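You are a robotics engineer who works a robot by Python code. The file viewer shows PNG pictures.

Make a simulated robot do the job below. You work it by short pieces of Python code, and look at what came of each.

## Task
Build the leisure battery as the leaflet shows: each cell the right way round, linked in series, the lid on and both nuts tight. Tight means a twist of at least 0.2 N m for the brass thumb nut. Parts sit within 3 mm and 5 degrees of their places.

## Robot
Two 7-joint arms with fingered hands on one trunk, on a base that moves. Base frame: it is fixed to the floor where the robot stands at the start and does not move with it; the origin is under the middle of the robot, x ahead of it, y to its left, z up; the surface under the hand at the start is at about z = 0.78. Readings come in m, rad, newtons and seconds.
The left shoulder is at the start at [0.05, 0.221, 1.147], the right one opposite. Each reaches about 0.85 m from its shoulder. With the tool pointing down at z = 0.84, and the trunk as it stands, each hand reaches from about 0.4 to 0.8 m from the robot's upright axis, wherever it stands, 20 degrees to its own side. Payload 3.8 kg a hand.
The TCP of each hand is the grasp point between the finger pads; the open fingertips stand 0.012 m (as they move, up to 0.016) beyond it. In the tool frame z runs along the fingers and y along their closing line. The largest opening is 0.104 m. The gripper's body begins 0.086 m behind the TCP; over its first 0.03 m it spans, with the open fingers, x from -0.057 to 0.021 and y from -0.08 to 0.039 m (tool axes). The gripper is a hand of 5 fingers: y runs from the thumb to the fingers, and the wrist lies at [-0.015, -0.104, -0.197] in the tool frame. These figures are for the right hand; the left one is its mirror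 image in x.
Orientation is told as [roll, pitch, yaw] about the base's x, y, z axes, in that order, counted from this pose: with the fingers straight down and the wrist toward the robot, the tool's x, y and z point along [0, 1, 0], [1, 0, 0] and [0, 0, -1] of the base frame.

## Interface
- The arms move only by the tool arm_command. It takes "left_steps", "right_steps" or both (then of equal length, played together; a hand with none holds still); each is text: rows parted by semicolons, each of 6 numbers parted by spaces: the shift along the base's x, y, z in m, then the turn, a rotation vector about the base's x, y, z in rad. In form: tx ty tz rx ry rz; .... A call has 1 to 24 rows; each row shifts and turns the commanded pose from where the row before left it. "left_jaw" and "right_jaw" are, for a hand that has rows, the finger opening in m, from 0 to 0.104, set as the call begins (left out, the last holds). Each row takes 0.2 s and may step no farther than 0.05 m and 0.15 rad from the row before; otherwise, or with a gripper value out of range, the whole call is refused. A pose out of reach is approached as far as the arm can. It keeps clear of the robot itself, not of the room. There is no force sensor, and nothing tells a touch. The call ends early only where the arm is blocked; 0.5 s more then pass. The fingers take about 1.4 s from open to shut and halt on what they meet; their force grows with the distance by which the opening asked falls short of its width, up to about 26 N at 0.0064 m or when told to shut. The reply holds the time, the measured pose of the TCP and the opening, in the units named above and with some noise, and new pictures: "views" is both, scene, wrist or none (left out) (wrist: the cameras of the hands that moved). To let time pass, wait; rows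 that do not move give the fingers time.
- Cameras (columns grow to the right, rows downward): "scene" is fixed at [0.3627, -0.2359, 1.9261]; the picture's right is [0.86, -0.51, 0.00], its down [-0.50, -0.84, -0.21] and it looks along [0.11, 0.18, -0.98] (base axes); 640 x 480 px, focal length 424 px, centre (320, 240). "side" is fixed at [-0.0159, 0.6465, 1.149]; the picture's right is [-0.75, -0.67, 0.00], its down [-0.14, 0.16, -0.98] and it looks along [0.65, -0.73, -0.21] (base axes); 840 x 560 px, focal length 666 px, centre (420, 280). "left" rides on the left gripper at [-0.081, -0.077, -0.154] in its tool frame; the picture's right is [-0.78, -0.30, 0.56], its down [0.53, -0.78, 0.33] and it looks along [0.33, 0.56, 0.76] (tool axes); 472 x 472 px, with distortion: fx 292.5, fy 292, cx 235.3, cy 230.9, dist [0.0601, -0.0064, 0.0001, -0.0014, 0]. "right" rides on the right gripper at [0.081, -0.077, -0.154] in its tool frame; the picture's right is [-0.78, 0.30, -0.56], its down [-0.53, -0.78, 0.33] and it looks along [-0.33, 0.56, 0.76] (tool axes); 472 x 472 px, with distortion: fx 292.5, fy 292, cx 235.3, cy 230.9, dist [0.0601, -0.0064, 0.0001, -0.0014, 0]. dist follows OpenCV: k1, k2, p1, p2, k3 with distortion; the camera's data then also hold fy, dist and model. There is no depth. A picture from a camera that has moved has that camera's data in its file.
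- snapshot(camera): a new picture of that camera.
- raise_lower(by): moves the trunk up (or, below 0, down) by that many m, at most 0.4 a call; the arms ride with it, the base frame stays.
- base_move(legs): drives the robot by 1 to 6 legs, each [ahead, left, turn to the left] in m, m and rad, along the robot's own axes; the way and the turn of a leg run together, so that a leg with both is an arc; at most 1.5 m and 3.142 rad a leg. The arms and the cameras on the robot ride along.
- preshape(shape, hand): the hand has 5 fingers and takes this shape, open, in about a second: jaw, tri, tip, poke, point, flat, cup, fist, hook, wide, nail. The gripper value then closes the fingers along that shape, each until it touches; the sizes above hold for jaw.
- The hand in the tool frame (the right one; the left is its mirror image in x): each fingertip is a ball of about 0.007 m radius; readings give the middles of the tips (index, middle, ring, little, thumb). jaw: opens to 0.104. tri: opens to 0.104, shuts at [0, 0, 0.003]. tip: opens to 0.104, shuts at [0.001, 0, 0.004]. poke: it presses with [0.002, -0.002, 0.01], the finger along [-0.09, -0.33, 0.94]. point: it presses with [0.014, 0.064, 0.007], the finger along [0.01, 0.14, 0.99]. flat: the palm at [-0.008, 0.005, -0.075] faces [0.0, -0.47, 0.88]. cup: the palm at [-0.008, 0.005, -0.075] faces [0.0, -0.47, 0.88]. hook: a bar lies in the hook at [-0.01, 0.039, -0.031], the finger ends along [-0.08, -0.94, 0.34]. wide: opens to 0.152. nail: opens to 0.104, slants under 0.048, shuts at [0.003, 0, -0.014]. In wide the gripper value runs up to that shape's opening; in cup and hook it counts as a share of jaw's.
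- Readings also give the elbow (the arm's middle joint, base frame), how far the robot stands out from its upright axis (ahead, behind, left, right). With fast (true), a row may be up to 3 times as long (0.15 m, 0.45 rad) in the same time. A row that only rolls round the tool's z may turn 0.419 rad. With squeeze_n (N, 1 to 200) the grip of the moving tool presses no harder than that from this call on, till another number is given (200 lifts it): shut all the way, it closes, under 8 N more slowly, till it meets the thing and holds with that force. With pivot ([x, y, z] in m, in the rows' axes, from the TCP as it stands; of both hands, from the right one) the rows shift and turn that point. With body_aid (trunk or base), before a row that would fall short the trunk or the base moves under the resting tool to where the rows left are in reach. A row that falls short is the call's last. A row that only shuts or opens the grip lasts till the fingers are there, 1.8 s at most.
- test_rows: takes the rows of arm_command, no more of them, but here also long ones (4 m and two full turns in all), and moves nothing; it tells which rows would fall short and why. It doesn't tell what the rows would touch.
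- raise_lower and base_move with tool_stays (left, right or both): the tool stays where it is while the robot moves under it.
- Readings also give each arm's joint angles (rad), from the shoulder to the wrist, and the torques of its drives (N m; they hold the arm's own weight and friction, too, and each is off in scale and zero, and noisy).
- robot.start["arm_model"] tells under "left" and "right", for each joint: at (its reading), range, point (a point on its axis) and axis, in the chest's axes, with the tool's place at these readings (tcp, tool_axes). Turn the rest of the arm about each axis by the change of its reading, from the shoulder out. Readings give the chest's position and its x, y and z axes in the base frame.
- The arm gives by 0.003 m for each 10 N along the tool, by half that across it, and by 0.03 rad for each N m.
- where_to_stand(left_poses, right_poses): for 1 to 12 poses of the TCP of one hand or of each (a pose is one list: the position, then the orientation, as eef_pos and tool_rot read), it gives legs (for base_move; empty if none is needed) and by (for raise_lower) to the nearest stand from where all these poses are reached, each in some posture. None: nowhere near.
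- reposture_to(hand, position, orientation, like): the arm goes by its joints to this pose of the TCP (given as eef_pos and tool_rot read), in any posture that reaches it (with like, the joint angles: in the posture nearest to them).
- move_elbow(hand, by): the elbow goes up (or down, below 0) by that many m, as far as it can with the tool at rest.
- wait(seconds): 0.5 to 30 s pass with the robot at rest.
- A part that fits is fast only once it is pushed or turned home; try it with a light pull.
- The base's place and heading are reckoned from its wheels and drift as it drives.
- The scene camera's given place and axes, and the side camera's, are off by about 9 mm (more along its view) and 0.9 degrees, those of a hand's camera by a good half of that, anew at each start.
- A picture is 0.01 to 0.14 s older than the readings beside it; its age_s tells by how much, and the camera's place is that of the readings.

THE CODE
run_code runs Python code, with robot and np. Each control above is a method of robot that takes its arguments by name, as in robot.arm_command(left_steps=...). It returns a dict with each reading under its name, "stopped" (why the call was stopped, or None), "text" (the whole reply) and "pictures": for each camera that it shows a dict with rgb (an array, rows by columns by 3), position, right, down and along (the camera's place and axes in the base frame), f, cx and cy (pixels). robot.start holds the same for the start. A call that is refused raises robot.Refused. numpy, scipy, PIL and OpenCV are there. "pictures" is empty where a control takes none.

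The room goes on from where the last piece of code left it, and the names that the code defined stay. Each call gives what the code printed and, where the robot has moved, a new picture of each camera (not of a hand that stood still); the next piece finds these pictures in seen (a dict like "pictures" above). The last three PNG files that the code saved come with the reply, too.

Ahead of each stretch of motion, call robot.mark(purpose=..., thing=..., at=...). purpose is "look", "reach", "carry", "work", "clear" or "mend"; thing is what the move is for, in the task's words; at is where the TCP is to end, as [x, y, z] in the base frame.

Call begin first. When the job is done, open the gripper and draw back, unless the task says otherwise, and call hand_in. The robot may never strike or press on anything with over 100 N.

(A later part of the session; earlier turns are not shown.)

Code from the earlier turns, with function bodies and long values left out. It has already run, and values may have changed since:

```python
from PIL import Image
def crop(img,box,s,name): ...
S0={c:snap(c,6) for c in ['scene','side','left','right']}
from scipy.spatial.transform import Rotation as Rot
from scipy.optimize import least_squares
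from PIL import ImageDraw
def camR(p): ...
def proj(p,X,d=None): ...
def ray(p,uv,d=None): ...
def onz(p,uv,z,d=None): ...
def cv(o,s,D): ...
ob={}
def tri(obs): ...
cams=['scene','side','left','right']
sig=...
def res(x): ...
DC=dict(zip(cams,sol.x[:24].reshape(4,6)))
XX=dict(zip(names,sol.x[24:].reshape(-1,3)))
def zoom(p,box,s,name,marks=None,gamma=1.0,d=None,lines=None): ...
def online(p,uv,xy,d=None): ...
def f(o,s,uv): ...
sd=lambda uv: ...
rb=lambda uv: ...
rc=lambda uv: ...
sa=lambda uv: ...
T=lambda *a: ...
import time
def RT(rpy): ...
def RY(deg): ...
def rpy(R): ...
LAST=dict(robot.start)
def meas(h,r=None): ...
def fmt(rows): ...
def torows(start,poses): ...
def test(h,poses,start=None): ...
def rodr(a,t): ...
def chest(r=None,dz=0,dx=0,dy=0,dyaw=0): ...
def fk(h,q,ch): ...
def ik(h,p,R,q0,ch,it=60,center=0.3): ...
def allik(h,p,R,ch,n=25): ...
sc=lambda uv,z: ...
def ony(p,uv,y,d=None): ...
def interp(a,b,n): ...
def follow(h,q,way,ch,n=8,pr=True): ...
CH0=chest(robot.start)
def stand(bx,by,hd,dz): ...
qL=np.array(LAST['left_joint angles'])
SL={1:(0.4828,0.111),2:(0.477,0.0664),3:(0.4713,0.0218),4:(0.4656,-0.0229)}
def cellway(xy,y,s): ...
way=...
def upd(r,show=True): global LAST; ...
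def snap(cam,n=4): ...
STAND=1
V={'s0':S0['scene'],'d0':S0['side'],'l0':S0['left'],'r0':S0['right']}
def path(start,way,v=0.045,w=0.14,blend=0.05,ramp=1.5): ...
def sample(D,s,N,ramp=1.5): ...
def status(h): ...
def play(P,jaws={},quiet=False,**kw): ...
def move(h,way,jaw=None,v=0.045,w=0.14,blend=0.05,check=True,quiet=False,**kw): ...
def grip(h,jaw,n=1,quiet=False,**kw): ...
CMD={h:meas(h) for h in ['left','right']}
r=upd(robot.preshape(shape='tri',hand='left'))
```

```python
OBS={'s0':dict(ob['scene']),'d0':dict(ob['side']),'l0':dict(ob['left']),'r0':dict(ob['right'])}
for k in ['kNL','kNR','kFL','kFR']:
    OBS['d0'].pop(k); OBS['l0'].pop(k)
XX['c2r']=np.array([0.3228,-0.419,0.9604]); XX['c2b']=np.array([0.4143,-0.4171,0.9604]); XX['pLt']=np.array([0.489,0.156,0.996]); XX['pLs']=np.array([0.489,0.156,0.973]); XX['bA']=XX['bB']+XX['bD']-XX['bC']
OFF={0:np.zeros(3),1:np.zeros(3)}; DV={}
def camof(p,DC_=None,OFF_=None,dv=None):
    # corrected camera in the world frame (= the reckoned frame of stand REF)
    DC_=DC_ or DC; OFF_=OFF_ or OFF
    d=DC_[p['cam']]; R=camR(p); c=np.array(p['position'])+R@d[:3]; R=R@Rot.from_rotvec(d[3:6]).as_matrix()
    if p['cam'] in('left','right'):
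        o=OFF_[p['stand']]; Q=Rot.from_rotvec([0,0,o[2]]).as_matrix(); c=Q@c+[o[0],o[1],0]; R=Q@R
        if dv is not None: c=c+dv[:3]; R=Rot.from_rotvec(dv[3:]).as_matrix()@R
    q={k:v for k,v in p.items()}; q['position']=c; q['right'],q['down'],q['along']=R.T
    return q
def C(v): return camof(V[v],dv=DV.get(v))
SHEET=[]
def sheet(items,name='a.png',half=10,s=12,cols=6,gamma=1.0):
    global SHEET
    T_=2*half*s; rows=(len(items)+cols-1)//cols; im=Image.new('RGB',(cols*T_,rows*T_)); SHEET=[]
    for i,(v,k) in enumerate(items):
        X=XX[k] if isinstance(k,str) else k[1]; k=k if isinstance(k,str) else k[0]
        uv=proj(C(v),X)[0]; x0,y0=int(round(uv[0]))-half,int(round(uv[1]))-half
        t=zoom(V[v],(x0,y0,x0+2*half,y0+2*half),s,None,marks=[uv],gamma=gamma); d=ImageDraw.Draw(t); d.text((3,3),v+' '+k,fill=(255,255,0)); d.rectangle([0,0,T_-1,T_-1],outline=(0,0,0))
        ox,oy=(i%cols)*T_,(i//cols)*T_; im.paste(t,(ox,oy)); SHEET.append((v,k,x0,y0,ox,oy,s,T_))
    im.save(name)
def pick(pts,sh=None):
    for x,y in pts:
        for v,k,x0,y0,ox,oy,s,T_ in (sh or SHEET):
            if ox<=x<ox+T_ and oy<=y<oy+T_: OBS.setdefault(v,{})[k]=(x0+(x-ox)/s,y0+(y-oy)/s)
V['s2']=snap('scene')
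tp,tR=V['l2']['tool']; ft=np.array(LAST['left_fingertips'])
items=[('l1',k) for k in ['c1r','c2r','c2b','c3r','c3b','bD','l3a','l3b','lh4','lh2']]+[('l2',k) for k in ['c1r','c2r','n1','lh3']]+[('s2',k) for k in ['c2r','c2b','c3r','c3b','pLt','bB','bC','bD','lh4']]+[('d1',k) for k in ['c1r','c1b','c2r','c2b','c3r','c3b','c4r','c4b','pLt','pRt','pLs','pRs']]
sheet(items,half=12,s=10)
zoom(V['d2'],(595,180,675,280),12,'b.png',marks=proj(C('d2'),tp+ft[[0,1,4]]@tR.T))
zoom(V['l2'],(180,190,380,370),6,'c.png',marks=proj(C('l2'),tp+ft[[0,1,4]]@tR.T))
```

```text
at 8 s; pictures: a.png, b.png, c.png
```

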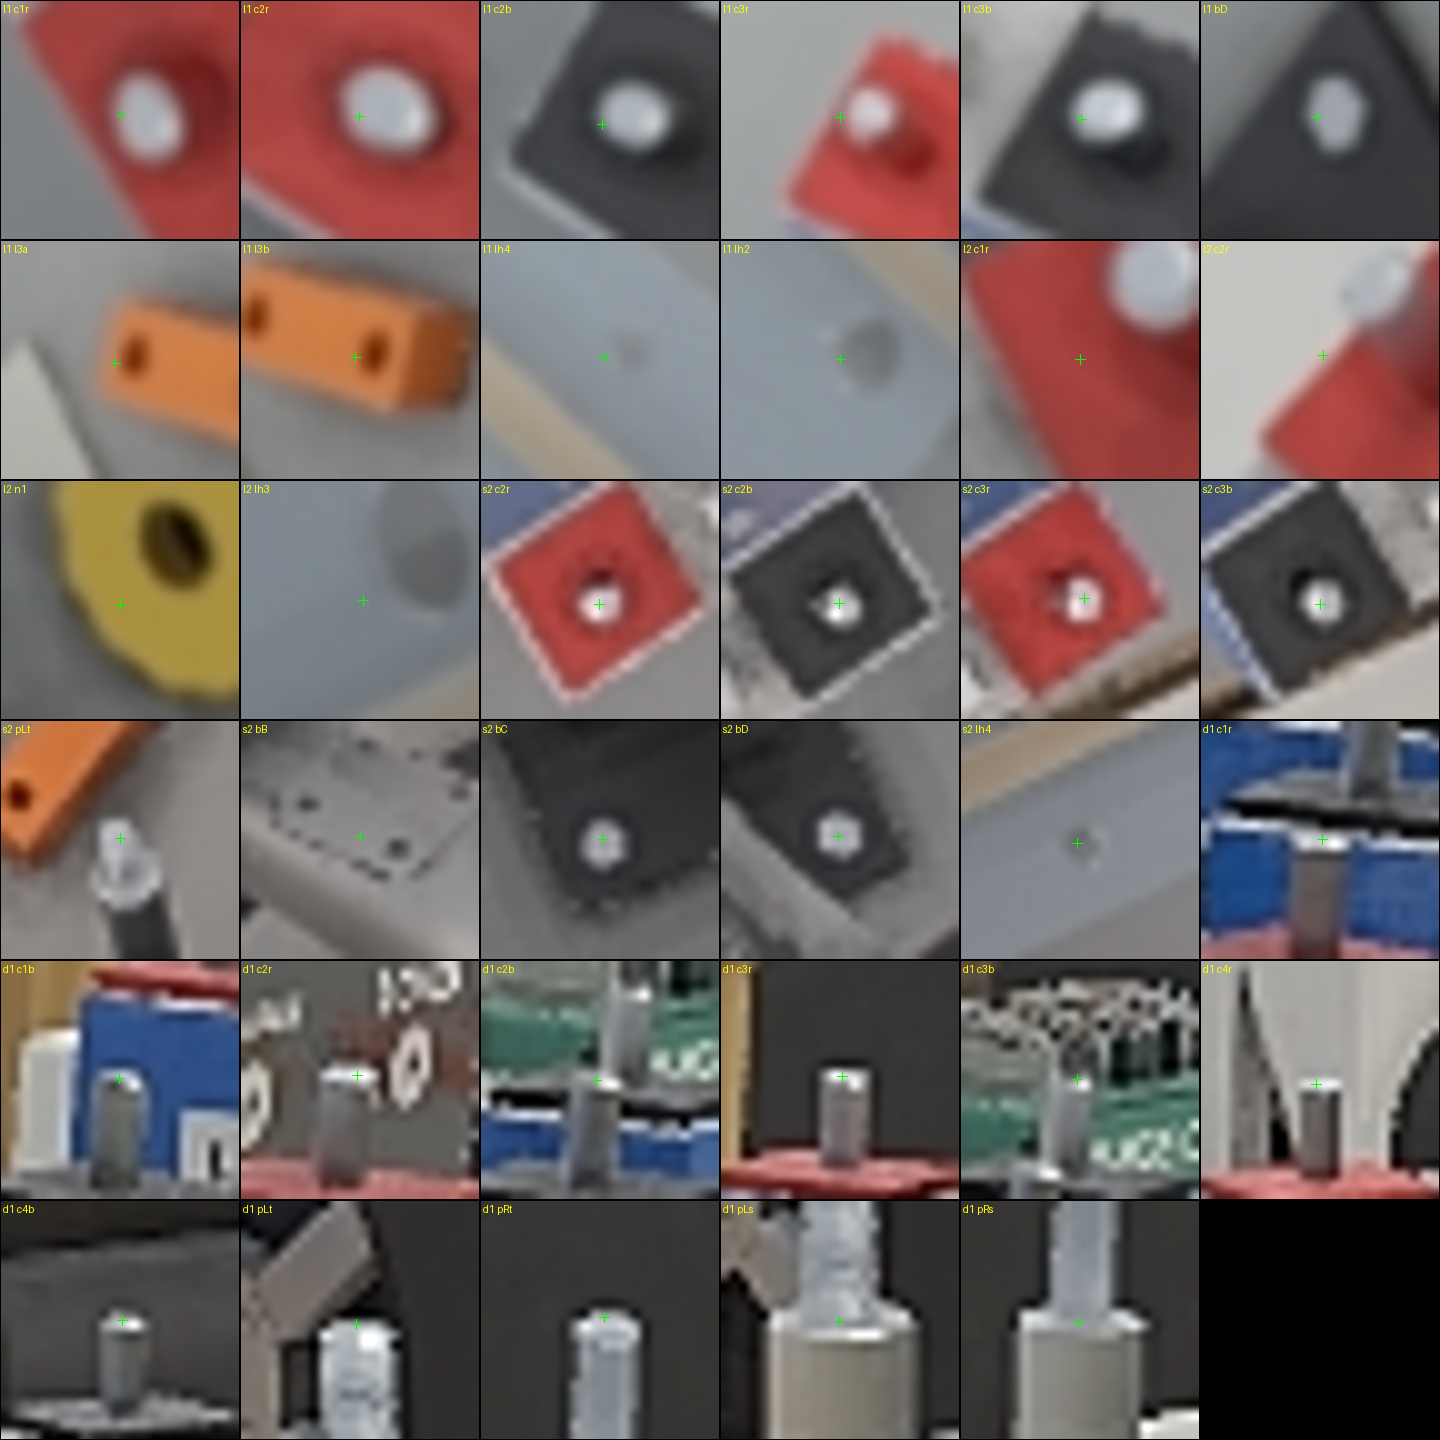

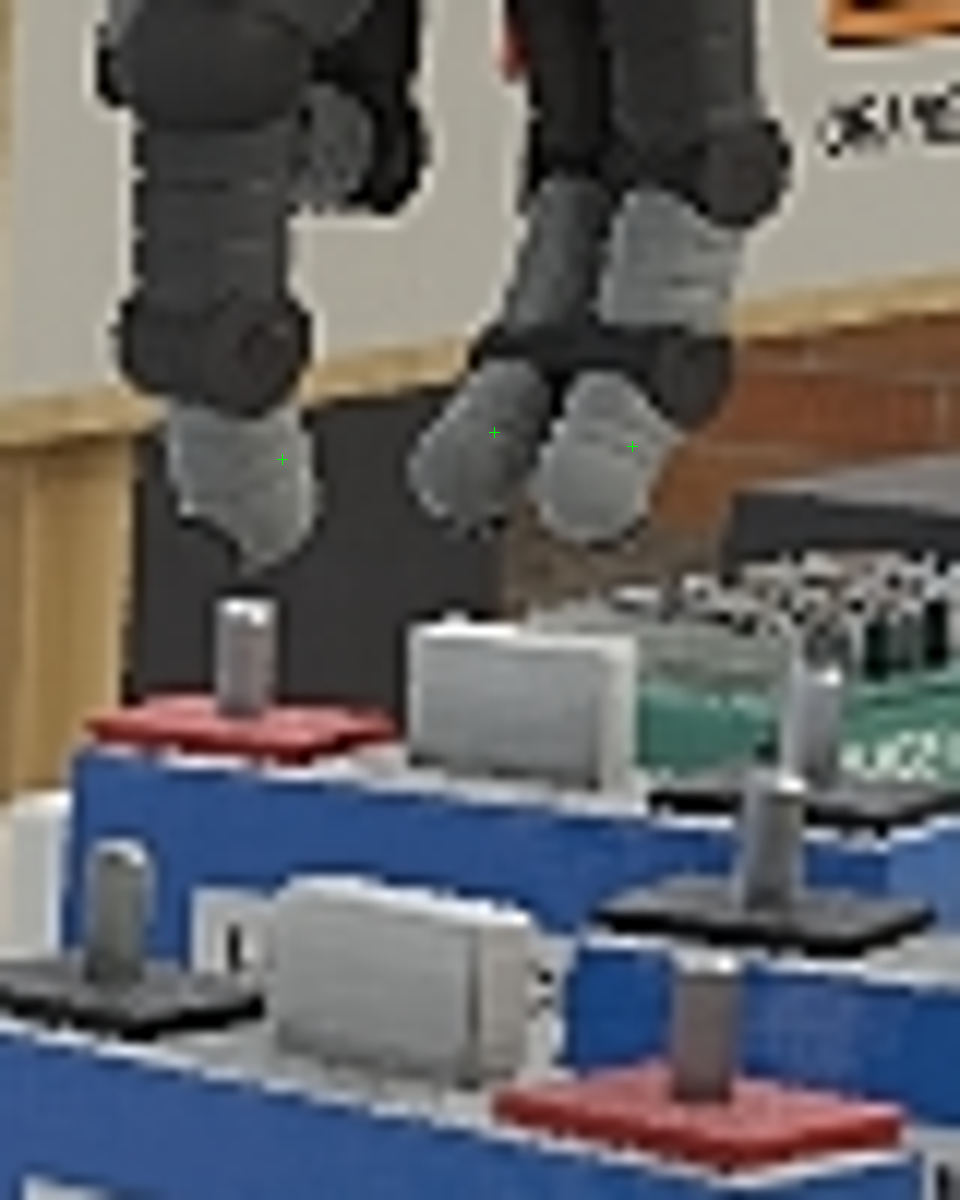

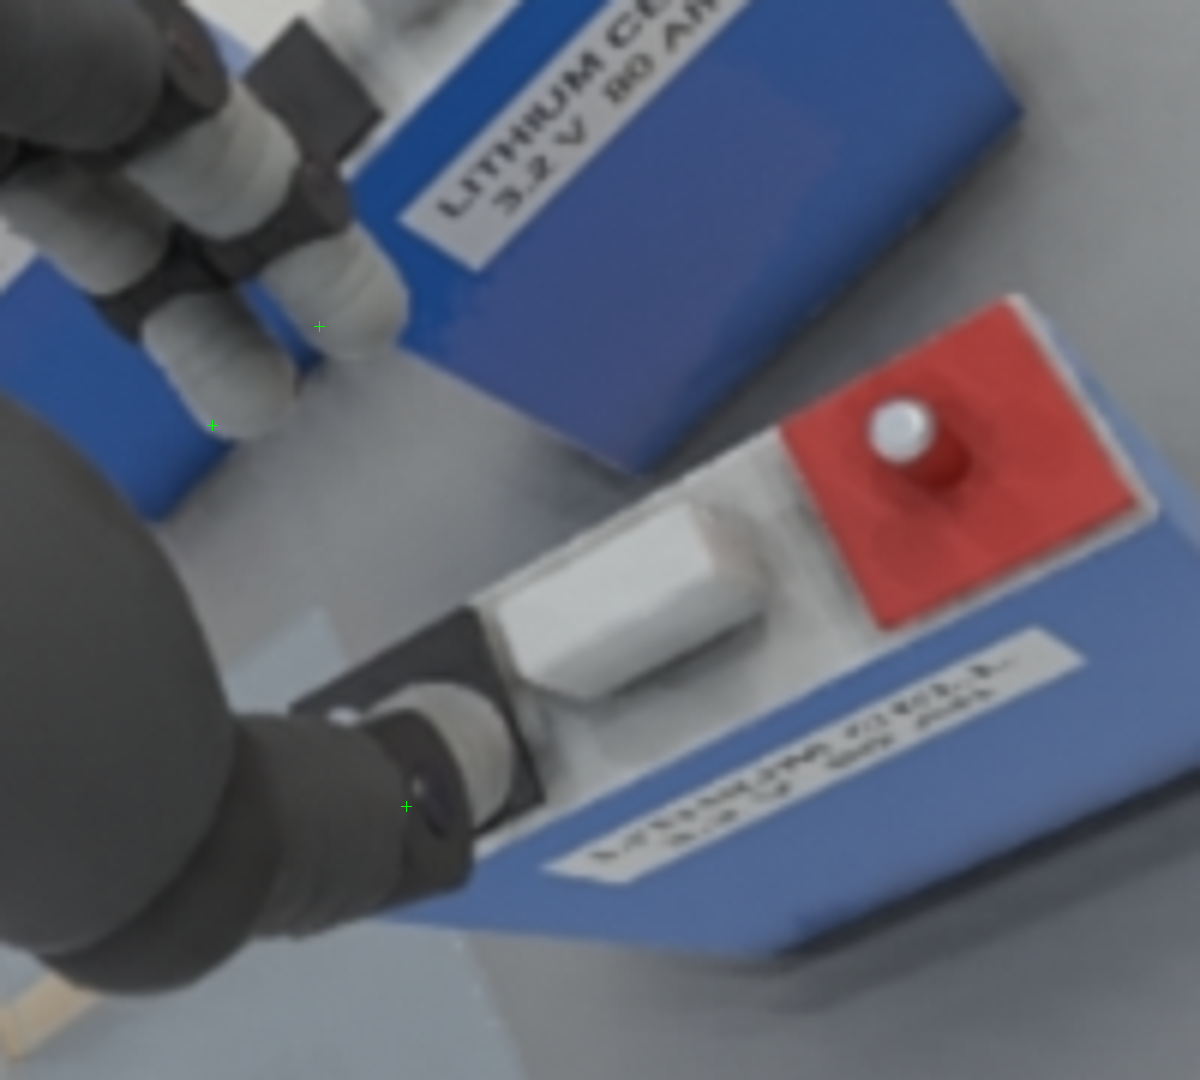

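```python
pick([(149,118),(389,110),(633,116),(869,112),(1107,110),(1335,114),(134,358),(374,353),(630,351),(870,353),(1155,279),(1376,285),(176,545),(424,550),
(600,604),(841,606),(1083,600),(1322,602),(116,834),(602,843),(839,834),(1080,846),(1320,842),(119,1080),(348,1075),(597,1083),(843,1077),(1073,1082),(1318,1084),(123,1323),(358,1331),(606,1323),(842,1324),(1081,1321)])
for k in ['pRt','pRs','c1b','c3r','c4b']: OBS['d0'].pop(k)
for k in ['c2r','c3r','c3b','bC','bD']: OBS['s0'].pop(k)
OBS['r0']['c2b']=f((0,80),3.6,(566,1174))
OBS['l2']['c1cn']=f((180,190),6,(1158,512)); OBS['r0']['c1cf']=rb((772,153)); OBS['d1']['c1cf']=sd((200,488)); OBS['d1']['c1cn']=sd((950,645))
XX['c1cn']=np.array([0.3547,-0.2675,0.9377]); XX['c1cf']=np.array([0.4784,-0.2956,0.9377])
# points riding on the hand: (view, reckoned-frame point, stand, uv, sigma px)
TOBS=[]
for i,uvd,uvl in [(0,(590,490),(350,303)),(1,(467,472),(238,380)),(4,(258,500),(445,750))]:
    TOBS.append(('d2',tp+tR@ft[i],1,f((595,180),12,uvd),0.8)); TOBS.append(('l2',tp+tR@ft[i],1,f((180,190),6,uvl),1.5))
GROUPS=[['bA','bB','bC','bD'],['l1a','l1b','l2a','l2b','l3a','l3b'],['c1r','c1b','c2r','c2b','c3r','c3b','c4r','c4b'],['lh1','lh2','lh3','lh4'],['n1','n2'],['capR','capB'],['pLt','pRt'],['pLs','pRs'],['c1cn','c1cf']]
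VERT=[('pLt','pLs'),('pRt','pRs')]
EQD=[[('c1r','c1b'),('c2r','c2b'),('c3r','c3b'),('c4r','c4b')],[('l1a','l1b'),('l2a','l2b'),('l3a','l3b')]]
REF=1; EXTRA=[]
def BA(verbose=True):
    global DC,OFF,DV
    cnt={}
    for v in OBS:
        for k in OBS[v]: cnt.setdefault(k,set()).add(v if V[v]['cam'] in('left','right') else V[v]['cam'])
    ing={k for g in GROUPS for k in g}
    names=sorted(k for k in cnt if len(cnt[k])>1 or k in ing)
    hv=[v for v in V if V[v]['cam'] in('left','right') and (v in OBS)]
    sts=[s for s in OFF if s!=REF]; idx={k:i for i,k in enumerate(names)}
    vo={v:([idx[k] for k in OBS[v] if k in idx],np.array([OBS[v][k] for k in OBS[v] if k in idx])) for v in OBS}
    n1=24;n2=n1+3*len(sts);n3=n2+6*len(hv)
    def un(x):
        O={s:x[n1+3*i:n1+3*i+3] for i,s in enumerate(sts)}; O[REF]=np.zeros(3)
        return dict(zip(cams,x[:24].reshape(4,6))),O,dict(zip(hv,x[n2:n3].reshape(-1,6))),x[n3:].reshape(-1,3)
    def res(x):
        D,O,dv,X=un(x); r=[D[c]/sig[c] for c in cams]+[O[s]/[.008,.008,.012] for s in sts]+[dv[v]/[.0004,.0004,.0004,.0015,.0015,.0015] for v in hv]
        for v,(ii,uv) in vo.items():
            if ii: r.append(((proj(camof(V[v],D,O,dv.get(v)),X[ii])-uv)/0.35).ravel())
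        for v,P,s,uv,sg in TOBS:
            o=O[s]; P=Rot.from_rotvec([0,0,o[2]]).as_matrix()@P+[o[0],o[1],0]
            r.append((proj(camof(V[v],D,O),P)[0]-uv)/sg)
        for g in GROUPS:
            z=np.array([X[idx[k],2] for k in g if k in idx])
            if len(z)>1: r.append((z-z.mean())/0.0002)
        for a,b in VERT: r.append((X[idx[a],:2]-X[idx[b],:2])/0.0002)
        for g in EQD:
            z=np.array([np.linalg.norm(X[idx[a]]-X[idx[b]]) for a,b in g if a in idx and b in idx]); r.append((z-z.mean())/0.0002)
        G=dict(zip(names,X))
        for e in EXTRA: r.append(np.atleast_1d(e(G)))
        return np.concatenate(r)
    x0=np.r_[np.concatenate([DC[c] for c in cams]),np.concatenate([OFF[s] for s in sts]),np.concatenate([DV.get(v,np.zeros(6)) for v in hv]),np.concatenate([XX[k] for k in names])]
    sol=least_squares(res,x0,loss='soft_l1',f_scale=1.5,x_scale=1e-3,max_nfev=25)
    DC,OFF,DV,X=un(sol.x); XX.update(dict(zip(names,X)))
    if verbose:
        for c in cams: print(c,DC[c])
        print(OFF)
        for v in OBS:
            e={k:proj(C(v),XX[k])[0]-OBS[v][k] for k in OBS[v] if k in idx}
            if e: print(v,'rms %.2f'%np.sqrt(np.mean([x@x/2 for x in e.values()])),{k:x.round(1).tolist() for k,x in e.items() if np.abs(x).max()>0.8},(DV[v]*1000).round(1) if v in DV else '')
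        print([(v,(proj(camof(V[v]),P)[0]-uv).round(1).tolist()) for v,P,s,uv,sg in TOBS if s==REF])
EXTRA=[lambda G:(G['bA']+G['bC']-G['bB']-G['bD'])[:2]/0.0002, lambda G:((G['bA']+G['bC'])/2-(G['pLt']+G['pRt'])/2)[:2]/0.0002]
t=time.time(); BA(); print(time.time()-t)
for k in XX: print(k,XX[k],end='; ')
```

```text
scene [ 0.0047  0.002  -0.0036 -0.0136 -0.0057  0.0133]
side [-0.     -0.0014 -0.0053 -0.0123 -0.0028 -0.0016]
left [-0.0017  0.0028 -0.0132 -0.0001 -0.0068 -0.0003]
right [-0.0035 -0.0018 -0.006  -0.0022  0.002  -0.0051]
{0: array([-0.0006, -0.0005, -0.0013]), 1: array([0., 0., 0.])}
s0 rms 0.15 {} 
d0 rms 0.24 {'lh4': [-0.1, 0.8]} 
l0 rms 0.21 {} [ 0.  -0.1  0.1 -0.9 -0.4 -0.1]
r0 rms 0.26 {} [-0.   0.1  0.  -0.4  0.2  0.1]
l1 rms 0.16 {} [-0.   0.  -0.1  0.2 -0.4  0.3]
l2 rms 0.20 {} [-0.  -0.   0.  -0.  -0.6 -0.2]
s2 rms 0.14 {} 
d1 rms 0.29 {'c1cf': [-1.3, -0.4]} 
[('d2', [1.0, -0.4]), ('l2', [-0.1, -1.4]), ('d2', [-0.1, -0.1]), ('l2', [1.1, 2.0]), ('d2', [-0.4, -0.1]), ('l2', [-1.2, 1.1])]
4.525805473327637
bB [0.4099 0.1818 0.7897]; bC [ 0.3793 -0.0675  0.7897]; bD [ 0.5289 -0.0873  0.7897]; c1b [ 0.4513 -0.3046  0.9658]; c1r [ 0.3631 -0.2834  0.9658]; c3b [ 0.4437 -0.5116  0.9658]; c3r [ 0.5346 -0.5119  0.9659]; c4b [ 0.7482 -0.3129  0.9658]; c4r [ 0.7804 -0.2279  0.9658]; capB [0.338  0.0695 0.8223]; capR [ 0.8339 -0.1136  0.8223]; kFL [0.5577 0.127  0.8734]; kFR [ 0.5346 -0.0571  0.8732]; kNL [0.4142 0.1462 0.8735]; kNR [ 0.3885 -0.0405  0.8732]; l1a [0.5326 0.287  0.8011]; l1b [0.4916 0.2704 0.8011]; l2a [0.6266 0.2279 0.8011]; l2b [0.6194 0.2716 0.8011]; l3a [ 0.7814 -0.0674  0.8011]; l3b [ 0.742  -0.0877  0.8011]; lh1 [ 0.6114 -0.1915  0.7992]; lh2 [ 0.5436 -0.3636  0.7992]; lh3 [ 0.5603 -0.2315  0.7992]; lh4 [ 0.5822 -0.4147  0.7993]; n1 [ 0.4937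 -0.2114  0.7922]; n2 [ 0.9116 -0.1813  0.7922]; pRs [ 0.4555 -0.065   0.9786]; pRt [ 0.4555 -0.065   1.0009]; c2r [ 0.3191 -0.4159  0.9658]; c2b [ 0.4098 -0.4144  0.9658]; pLt [0.4833 0.1593 1.001 ]; pLs [0.4832 0.1593 0.9786]; bA [0.5595 0.162  0.7897]; c1cn [ 0.3483 -0.2621  0.9438]; c1cf [ 0.4742 -0.2926  0.9437];
at 8 s; pictures: none, as the robot has not moved
```

```python
sig['left']=sig['right']=np.array([.004,.004,.009,.005,.005,.005]); BA(False)
def cellpose(n):
    r_,b_=XX['c%dr'%n],XX['c%db'%n]; d=b_-r_
    return (r_+b_)/2,np.degrees(np.arctan2(d[1],d[0]))
c,hd=cellpose(1); print(c,hd)
tq0=np.array(LAST['left_joint torques'])
move('left',[((c[0],c[1],c[2]-0.007),hd-90)],v=0.03)
robot.mark(purpose='reach',thing='first cell',at=[c[0],c[1],c[2]-0.007])
grip('left',0.0)
print(LAST['left_fingertips'])
V['l3']=snap('left'); V['d3']=snap('side')
zoom(V['d3'],(580,215,680,300),10,'a.png'); zoom(V['l3'],(150,130,400,380),4,'b.png')
```

```text
[ 0.4071 -0.2937  0.966 ] -13.484503825410423
t 9.5 rows 4
left pos [ 0.4087 -0.2914  0.9608] rpy [  -0.34    0.   -103.19] err mm [1.6 2.3 1.8] deg [0.08 0.33 0.29] w 0.0399 
   q [0.71, 0.99, -0.805, 2.012, 1.44, -1.136, -0.497] tq [11.28, 3.78, 8.8, 1.68, 0.13, 0.75, -0.12] elbow [0.3519, 0.1177, 1.1251]
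t 11.6 rows 1
left pos [ 0.4089 -0.2913  0.9604] rpy [  -0.34    0.   -103.19] err mm [1.8 2.4 1.4] deg [0.08 0.33 0.29] w 0.0087 
   q [0.71, 0.99, -0.805, 2.012, 1.44, -1.136, -0.497] tq [11.12, 3.9, 9.22, 1.98, 0.23, 0.95, -0.28] elbow [0.3519, 0.1177, 1.1251]
[[-0.0105, 0.0115, 0.0042], [0.0094, 0.0128, 0.0036], [0.0244, -0.0078, -0.0584], [0.0361, -0.0081, -0.0639], [0.0004, -0.0086, 0.002]]
at 12 s; pictures: scene, left, side, a.png, b.png
```

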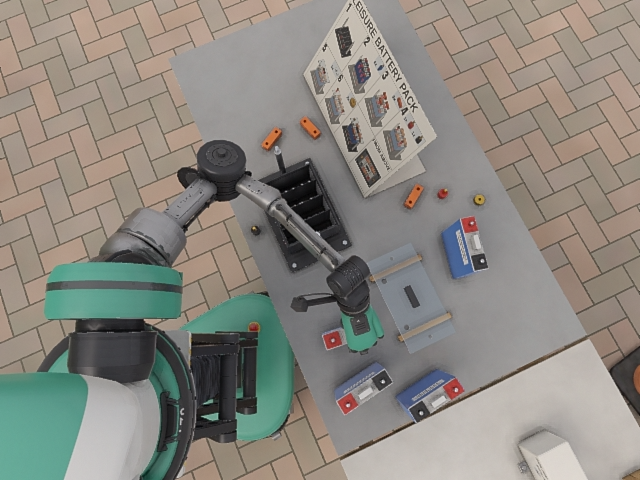

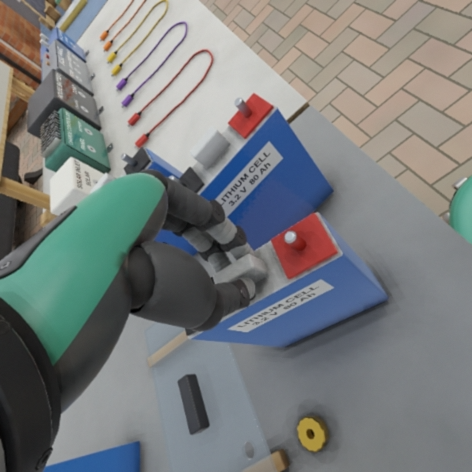

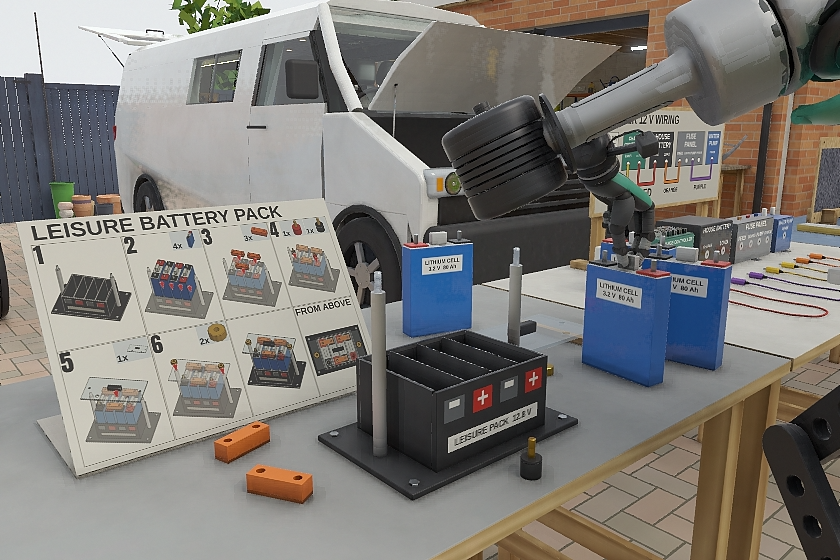

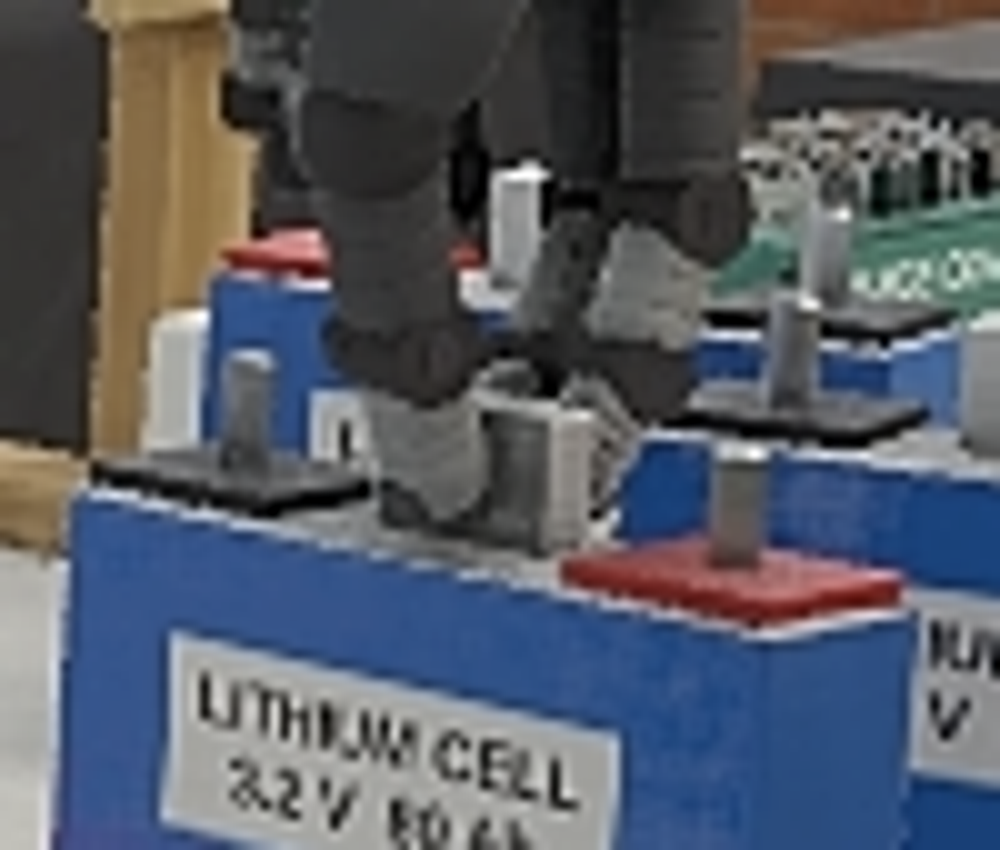

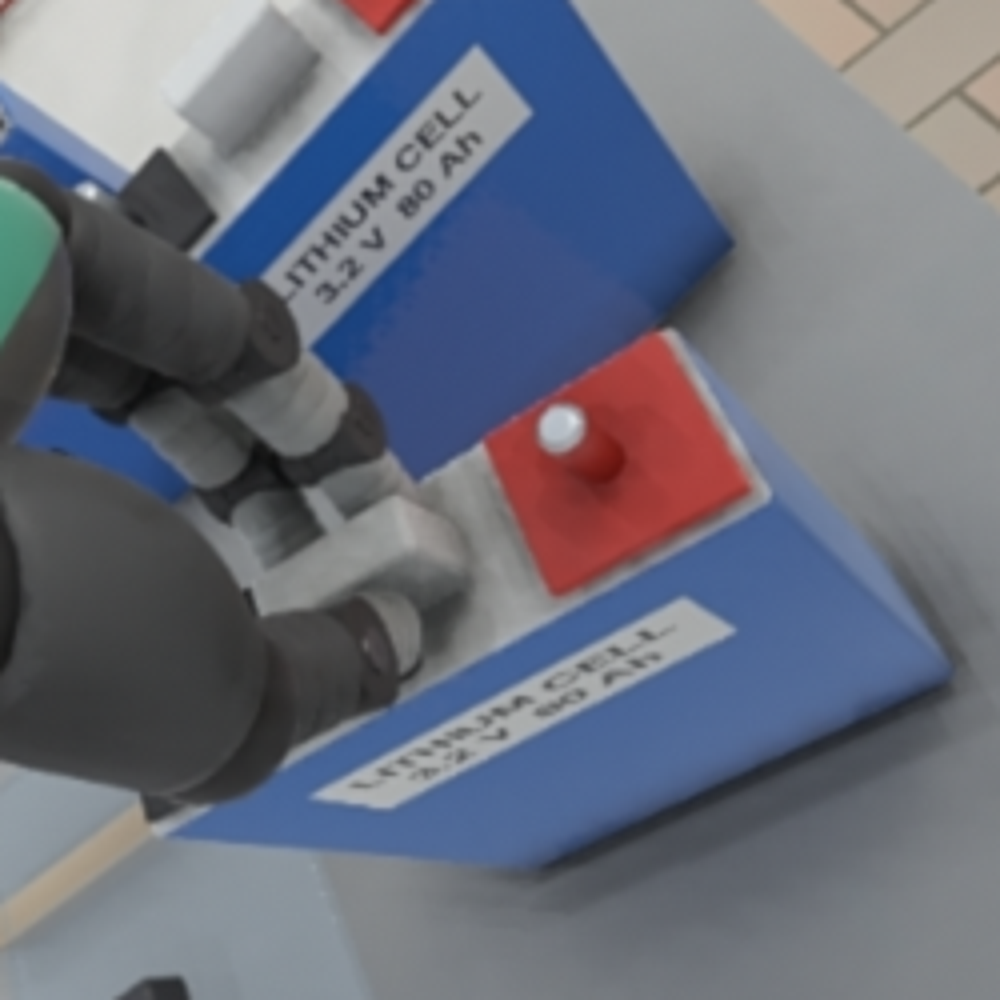

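```python
robot.mark(purpose='carry',thing='first cell',at=[0.461,-0.021,0.966])
p,R=CMD['left']
move('left',[(p+[0,0,0.05],R)],v=0.025)
print(LAST['left_fingertips'])
V['l4']=snap('left'); V['d4']=snap('side')
zoom(V['d4'],(560,170,700,400),5,'a.png'); zoom(V['l4'],(150,130,400,380),4,'b.png')
```

```text
t 13.7 rows 4
left pos [ 0.4081 -0.2955  1.0117] rpy [  -0.34    0.   -103.19] err mm [ 1.  -1.8  2.7] deg [0.08 0.33 0.29] w 0.0062 
   q [0.794, 0.988, -0.756, 2.051, 1.496, -1.234, -0.431] tq [16.65, 2.91, 14.66, 3.35, 0.99, 2.25, -0.03] elbow [0.3605, 0.1142, 1.1367]
[[-0.0103, 0.0109, 0.0044], [0.0082, 0.0118, 0.0039], [0.0256, -0.004, -0.0652], [0.0376, -0.0053, -0.0713], [-0.0002, -0.0094, 0.0031]]
at 14 s; pictures: scene, left, side, a.png, b.png
```

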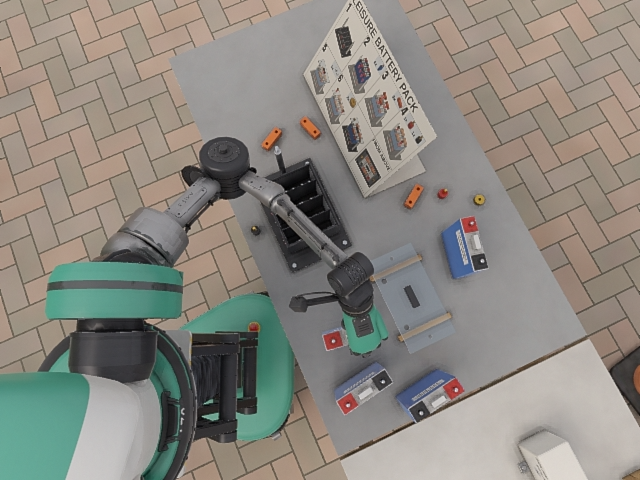

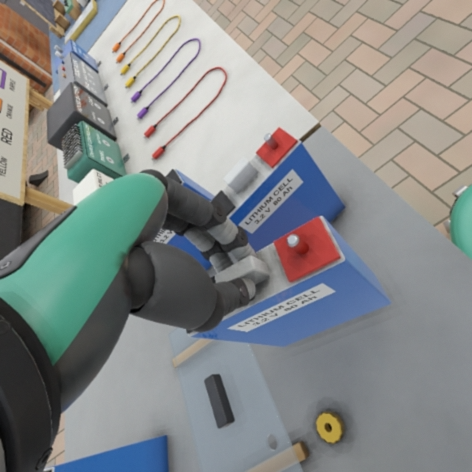

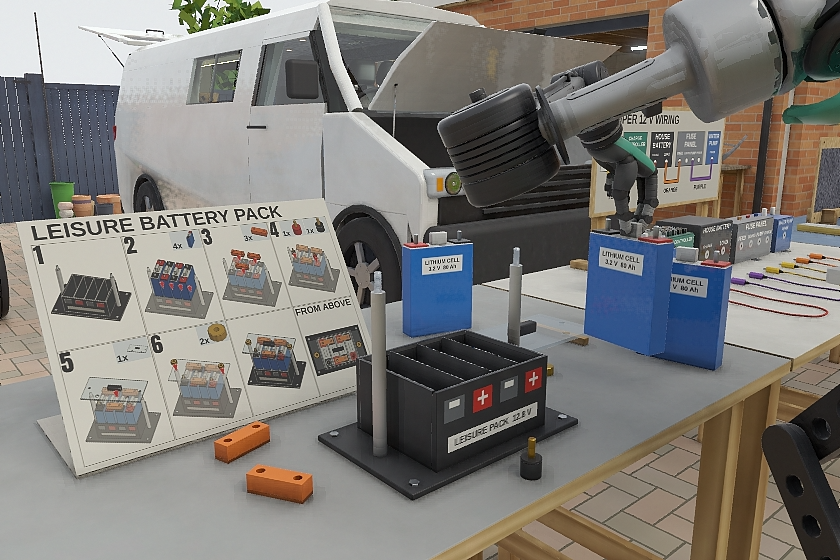

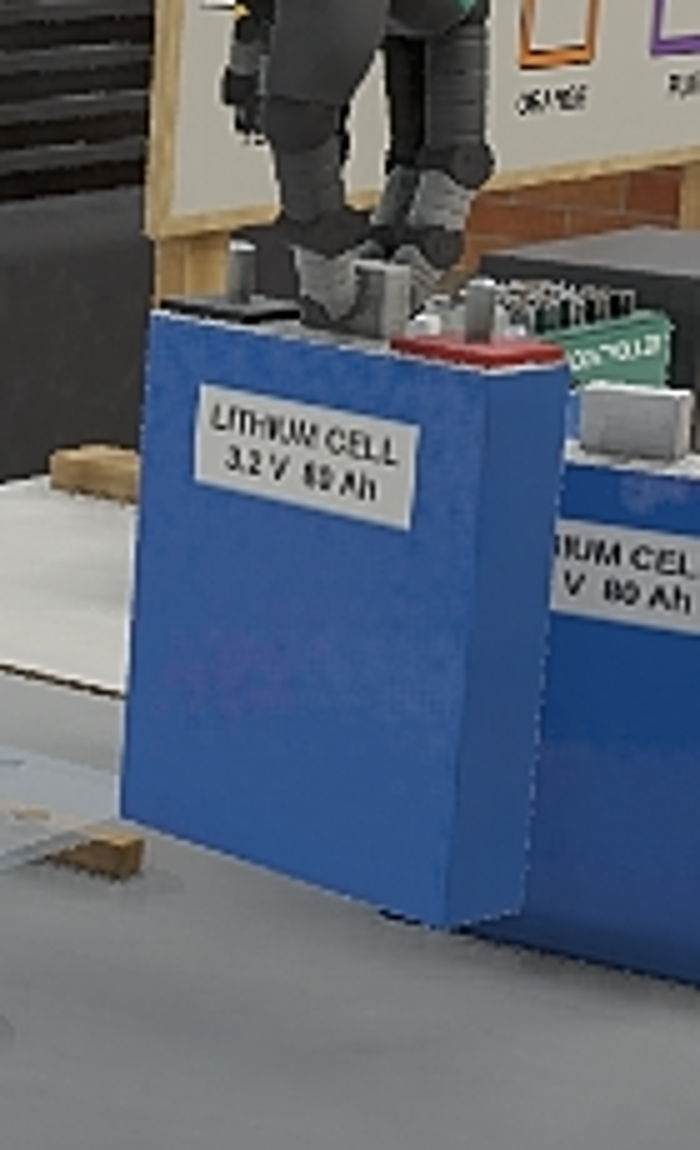

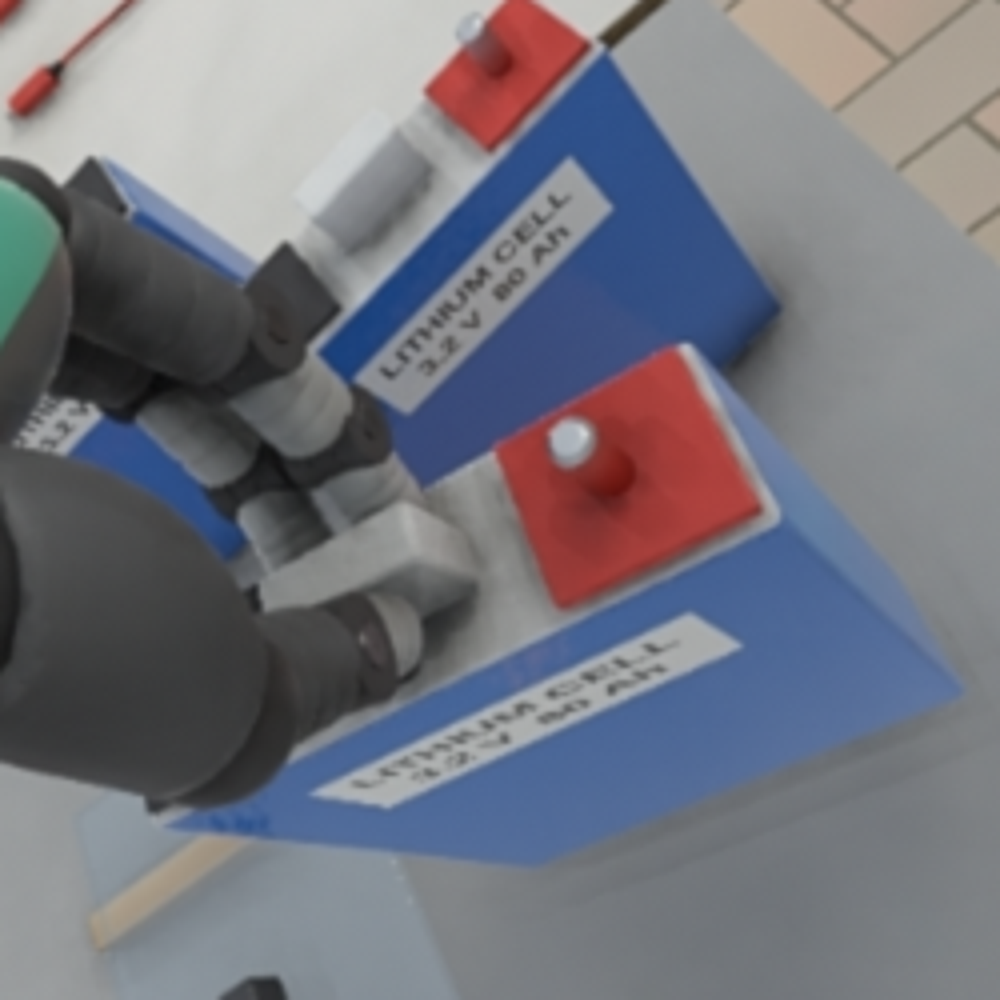

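```python
from scipy.ndimage import map_coordinates, gaussian_filter1d
def boxsegs(c,R,dim,cam,skip=None):
    h=np.array(dim)/2; out=[]; e=R.T@(np.array(cam)-c)
    for a in range(3):
        b,d=[i for i in range(3) if i!=a]
        for sb in(-1,1):
            for sd_ in(-1,1):
                vb=sb*e[b]>h[b]; vd=sd_*e[d]>h[d]
                A=np.zeros(3);A[b]=sb*h[b];A[d]=sd_*h[d];B=A.copy();A[a]=-h[a];B[a]=h[a]
                out.append((c+R@A,c+R@B,(vb or vd) and not(skip and skip(A,B))))
    return out
def edges(p,P,Tn,rng,thr=6):
    uv=proj(p,P); t=proj(p,P+1e-4*Tn)-uv; t/=np.linalg.norm(t,axis=1)[:,None]+1e-12; n=np.stack([-t[:,1],t[:,0]],1)
    s=np.arange(-rng-1.5,rng+1.51,0.25); img=p['rgb'].astype(np.float32); H,W=img.shape[:2]
    G=uv[:,None,None,:]+s[None,:,None,None]*n[:,None,None,:]+np.array([-1,0,1.])[None,None,:,None]*t[:,None,None,:]-0.5
    pr=np.stack([map_coordinates(img[...,c],[G[...,1],G[...,0]],order=1,mode='nearest').mean(2) for c in range(3)],-1)
    g=np.linalg.norm(gaussian_filter1d(pr,2.4,axis=1,order=1),axis=2)*4
    ispk=np.zeros_like(g,bool); ispk[:,1:-1]=(g[:,1:-1]>=g[:,:-2])&(g[:,1:-1]>g[:,2:]); ispk&=(np.abs(s)<=rng)[None]
    sc_=np.where(ispk,np.sqrt(g)*np.exp(-0.5*(s/rng)**2)[None],0); i=np.clip(sc_.argmax(1),1,len(s)-2); j=np.arange(len(P))
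    a,b,c=g[j,i-1],g[j,i],g[j,i+1]; off=s[i]+0.25*np.clip(0.5*(a-c)/np.minimum(a-2*b+c,-1e-6),-1,1)
    ok=(sc_.max(1)>0)&(b>thr)&(uv[:,0]>3)&(uv[:,0]<W-3)&(uv[:,1]>3)&(uv[:,1]<H-3)
    return uv+off[:,None]*n,n,ok
def fitedges(model,x0,sg,views,rngs=(5,3,2,1.5,1.5),step=3.0,masks={},pts=[],wt={}):
    # model(x,camera position) -> list of (A,B,visible)
    x0=np.array(x0,float); sg=np.array(sg,float); x=x0.copy(); cs={v:C(v) for v in views}
    for rng in rngs:
        M=[]
        for v in views:
            p=cs[v]; S=model(x,p['position']); I=[];Tt=[]
            for i,(A,B,vis) in enumerate(S):
                if not vis: continue
                L=np.linalg.norm(np.diff(proj(p,[A,B]),axis=0)); n=int(min(60,max(1,L/step)))
                m=min(0.5,1.5/max(L,1e-3)) if L>8 else 0.5
                for t in (np.linspace(m,1-m,n) if n>1 else [0.5]): I.append(i);Tt.append(t)
            I=np.array(I);Tt=np.array(Tt)[:,None]; A=np.array([s[0] for s in S])[I];B=np.array([s[1] for s in S])[I]
            uv,n,ok=edges(p,A+(B-A)*Tt,(B-A)/np.linalg.norm(B-A,axis=1)[:,None],rng)
            if v in masks: ok&=masks[v](uv)
            M.append((v,I[ok],Tt[ok],uv[ok],n[ok]))
        def res(z,split=False):
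            y=x0+z*sg; r=[]
            for v,I,Tt,uv,n in M:
                S=model(y,cs[v]['position']); A=np.array([s[0] for s in S])[I];B=np.array([s[1] for s in S])[I]
                r.append(((proj(cs[v],A+(B-A)*Tt)-uv)*n).sum(1)*wt.get(v,1) if len(I) else np.zeros(0))
            if split: return r
            for v,fn,uv in pts: r.append(3*(proj(cs[v],fn(y))[0]-uv))
            return np.concatenate(r+[z*0.5])
        sol=least_squares(res,(x-x0)/sg,loss='cauchy',f_scale=max(0.4,rng/5)); x=x0+sol.x*sg
    rr=res(sol.x,True); J=sol.jac; cov=np.linalg.inv(J.T@J+1e-6*np.eye(len(x)))
    return x,dict(n={m[0]:(len(r),int((np.abs(r)<0.6).sum()),round(float(np.median(np.abs(r))),2) if len(r) else 0) for m,r in zip(M,rr)},sd=np.sqrt(np.diag(cov))*sg*0.5)
def show(v,model,x,name=None,pad=15,size=800,gamma=1.0,box=None):
    p=C(v); S=model(x,p['position']); L=[proj(p,np.linspace(A,B,8)) for A,B,vis in S if vis]; a=np.concatenate(L)
    if box is None: box=tuple(int(t) for t in np.r_[a.min(0)-pad,a.max(0)+pad])
    s=size/max(box[2]-box[0],box[3]-box[1]); return zoom(p,box,s,name,lines=L,gamma=gamma)
def hcat(ims,name):
    im=Image.new('RGB',(sum(i.width for i in ims),max(i.height for i in ims))); o=0
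    for i in ims: im.paste(i,(o,0)); o+=i.width
    im.save(name)
def poseR(x): return Rot.from_euler('z',x[5]).as_matrix()@Rot.from_rotvec([x[3],x[4],0]).as_matrix()
CD=[0.130,0.036,0.164]
def cellmodel(x,cam):
    # x: centre of the blue body's top face, tilt about its long axis, tilt about its short axis, heading, [dims]
    R=poseR(x); d=x[6:9] if len(x)>6 else CD
    return boxsegs(x[:3]-R[:,2]*d[2]/2,R,d,cam)
x,inf=fitedges(cellmodel,[c[0],c[1],0.943,0,0,np.radians(hd),*CD],[.003]*3+[.0005,.0005,.02]+[.003]*3,['l2','d2','r0','l1']); print(x,inf)
x1=x.copy(); CD=list(x[6:9])
hcat([show(v,cellmodel,x,size=700) for v in ['l2','d2']],'a.png')
x,inf=fitedges(cellmodel,[c[0],c[1],0.992,0,0,np.radians(hd)],[.005]*3+[.04]*3,['l4','d4']); print(x,np.degrees(x[3:]),inf)
hcat([show(v,cellmodel,x,size=700) for v in ['l4','d4']],'b.png')
```

```text
[ 0.4061 -0.2936  0.9438 -0.     -0.0002 -0.2402  0.1292  0.036   0.1644] {'n': {'l2': (205, 189, 0.16), 'd2': (172, 143, 0.24), 'r0': (136, 122, 0.14), 'l1': (141, 106, 0.19)}, 'sd': array([0.0001, 0.    , 0.0001, 0.0004, 0.0006, 0.001 , 0.0001, 0.0001, 0.0003])}
[ 0.4065 -0.2948  0.9933  0.0098  0.0009 -0.2818] [  0.5615   0.0525 -16.1438] {'n': {'l4': (232, 198, 0.15), 'd4': (180, 139, 0.27)}, 'sd': array([0.0001, 0.0001, 0.0002, 0.0006, 0.0009, 0.0011])}
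at 14 s; pictures: a.png, b.png
```

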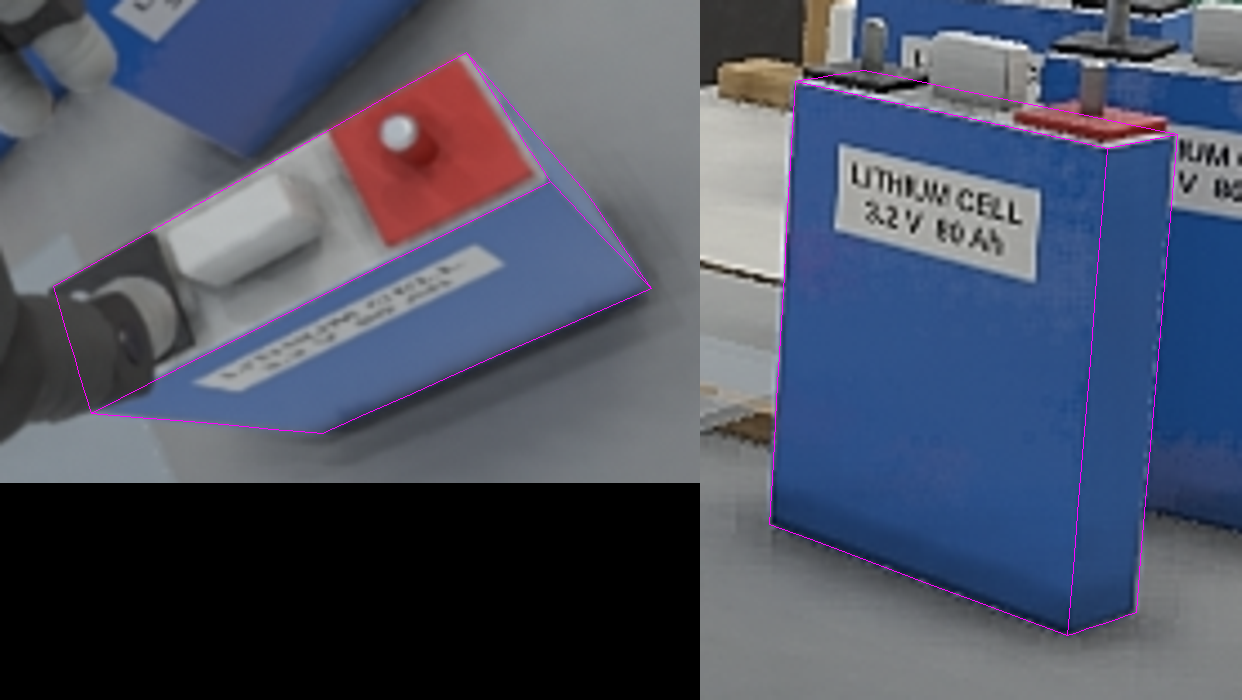

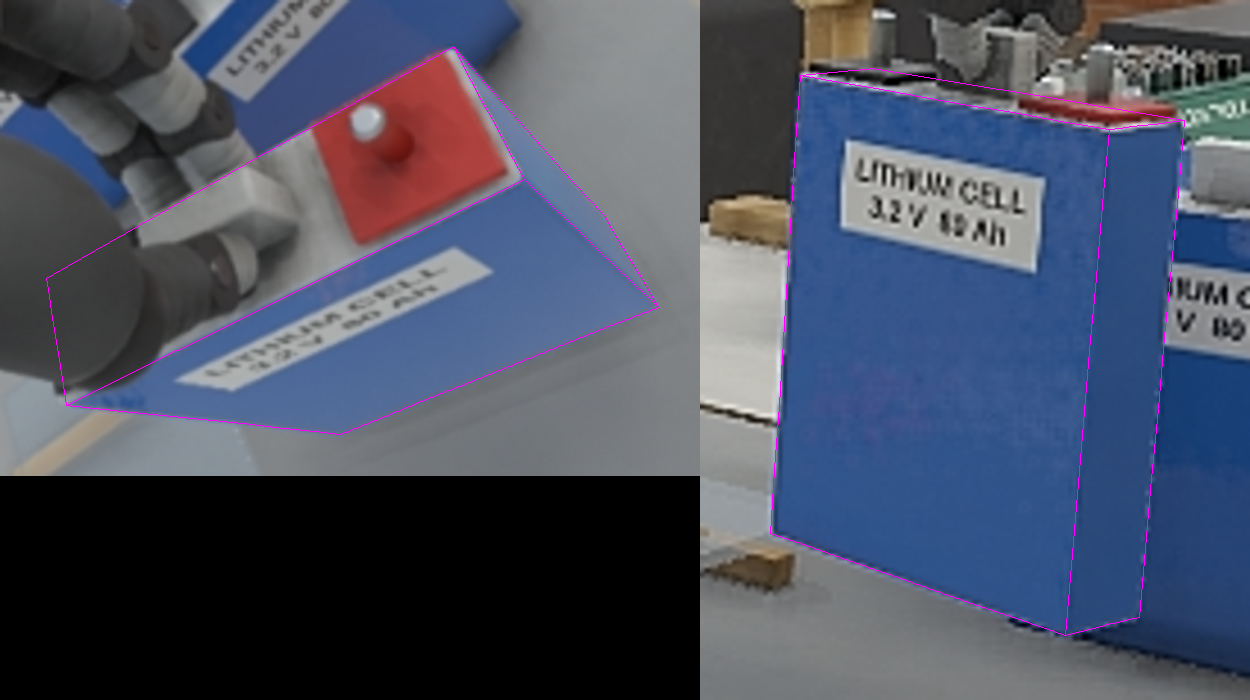

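```python
def casemodel(x,cam):
    cx,cy,th,L,W,zt,zp,PL,PW,pitch,zd=x[:11]; R=Rot.from_euler('z',th).as_matrix()
    S=boxsegs(np.array([cx,cy,(zt+zp)/2]),R,[L,W,zt-zp],cam)
    S+=boxsegs(np.array([cx,cy,zp-0.004]),R,[PL,PW,0.008],cam,skip=lambda A,B:A[2]>0 and B[2]>0 and ((A[0]==B[0] and A[0]*(R.T@(cam-np.array([cx,cy,0])))[0]>0) or (A[1]==B[1] and A[1]*(R.T@(cam-np.array([cx,cy,0])))[1]>0)))
    return S
xc,inf=fitedges(casemodel,[0.4694,0.0472,np.radians(-7.15),0.144,0.187,0.879,0.787,0.172,0.272,0.044,0.878],[.003,.003,.02,.004,.004,.003,.002,.005,.005,.001,.001],['l0','d1','s2','s1'],rngs=(4,3,2,1.5)); print(xc,np.degrees(xc[2]),inf)
def casedraw(x,cam):
    S=casemodel(x,cam); R=Rot.from_euler('z',x[2]).as_matrix(); c=np.array([x[0],x[1],x[5]])
    for k in(-1,0,1): S.append((c+R@[-0.066,k*0.044,0],c+R@[0.066,k*0.044,0],True))
    return S
hcat([show(v,casedraw,xc,size=750,gamma=0.6) for v in ['l0','d1']],'a.png'); show('s2',casedraw,xc,'b.png',gamma=0.6)
print((XX['pLt']+XX['pRt'])/2,np.degrees(np.arctan2(*(XX['pLt']-XX['pRt'])[:2])))
```

```text
[ 0.4694  0.0478 -0.1251  0.1473  0.1848  0.8792  0.7871  0.1795  0.28    0.044   0.878 ] -7.1662511285935375 {'n': {'l0': (283, 203, 0.28), 'd1': (402, 332, 0.28), 's2': (152, 98, 0.38), 's1': (147, 100, 0.29)}, 'sd': array([0.0001, 0.0001, 0.0007, 0.0001, 0.0001, 0.0001, 0.0001, 0.0003, 0.0003, 0.001 , 0.001 ])}
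[0.4696 0.0478 1.0012] 7.069717039230895
at 14 s; pictures: a.png, b.png
```

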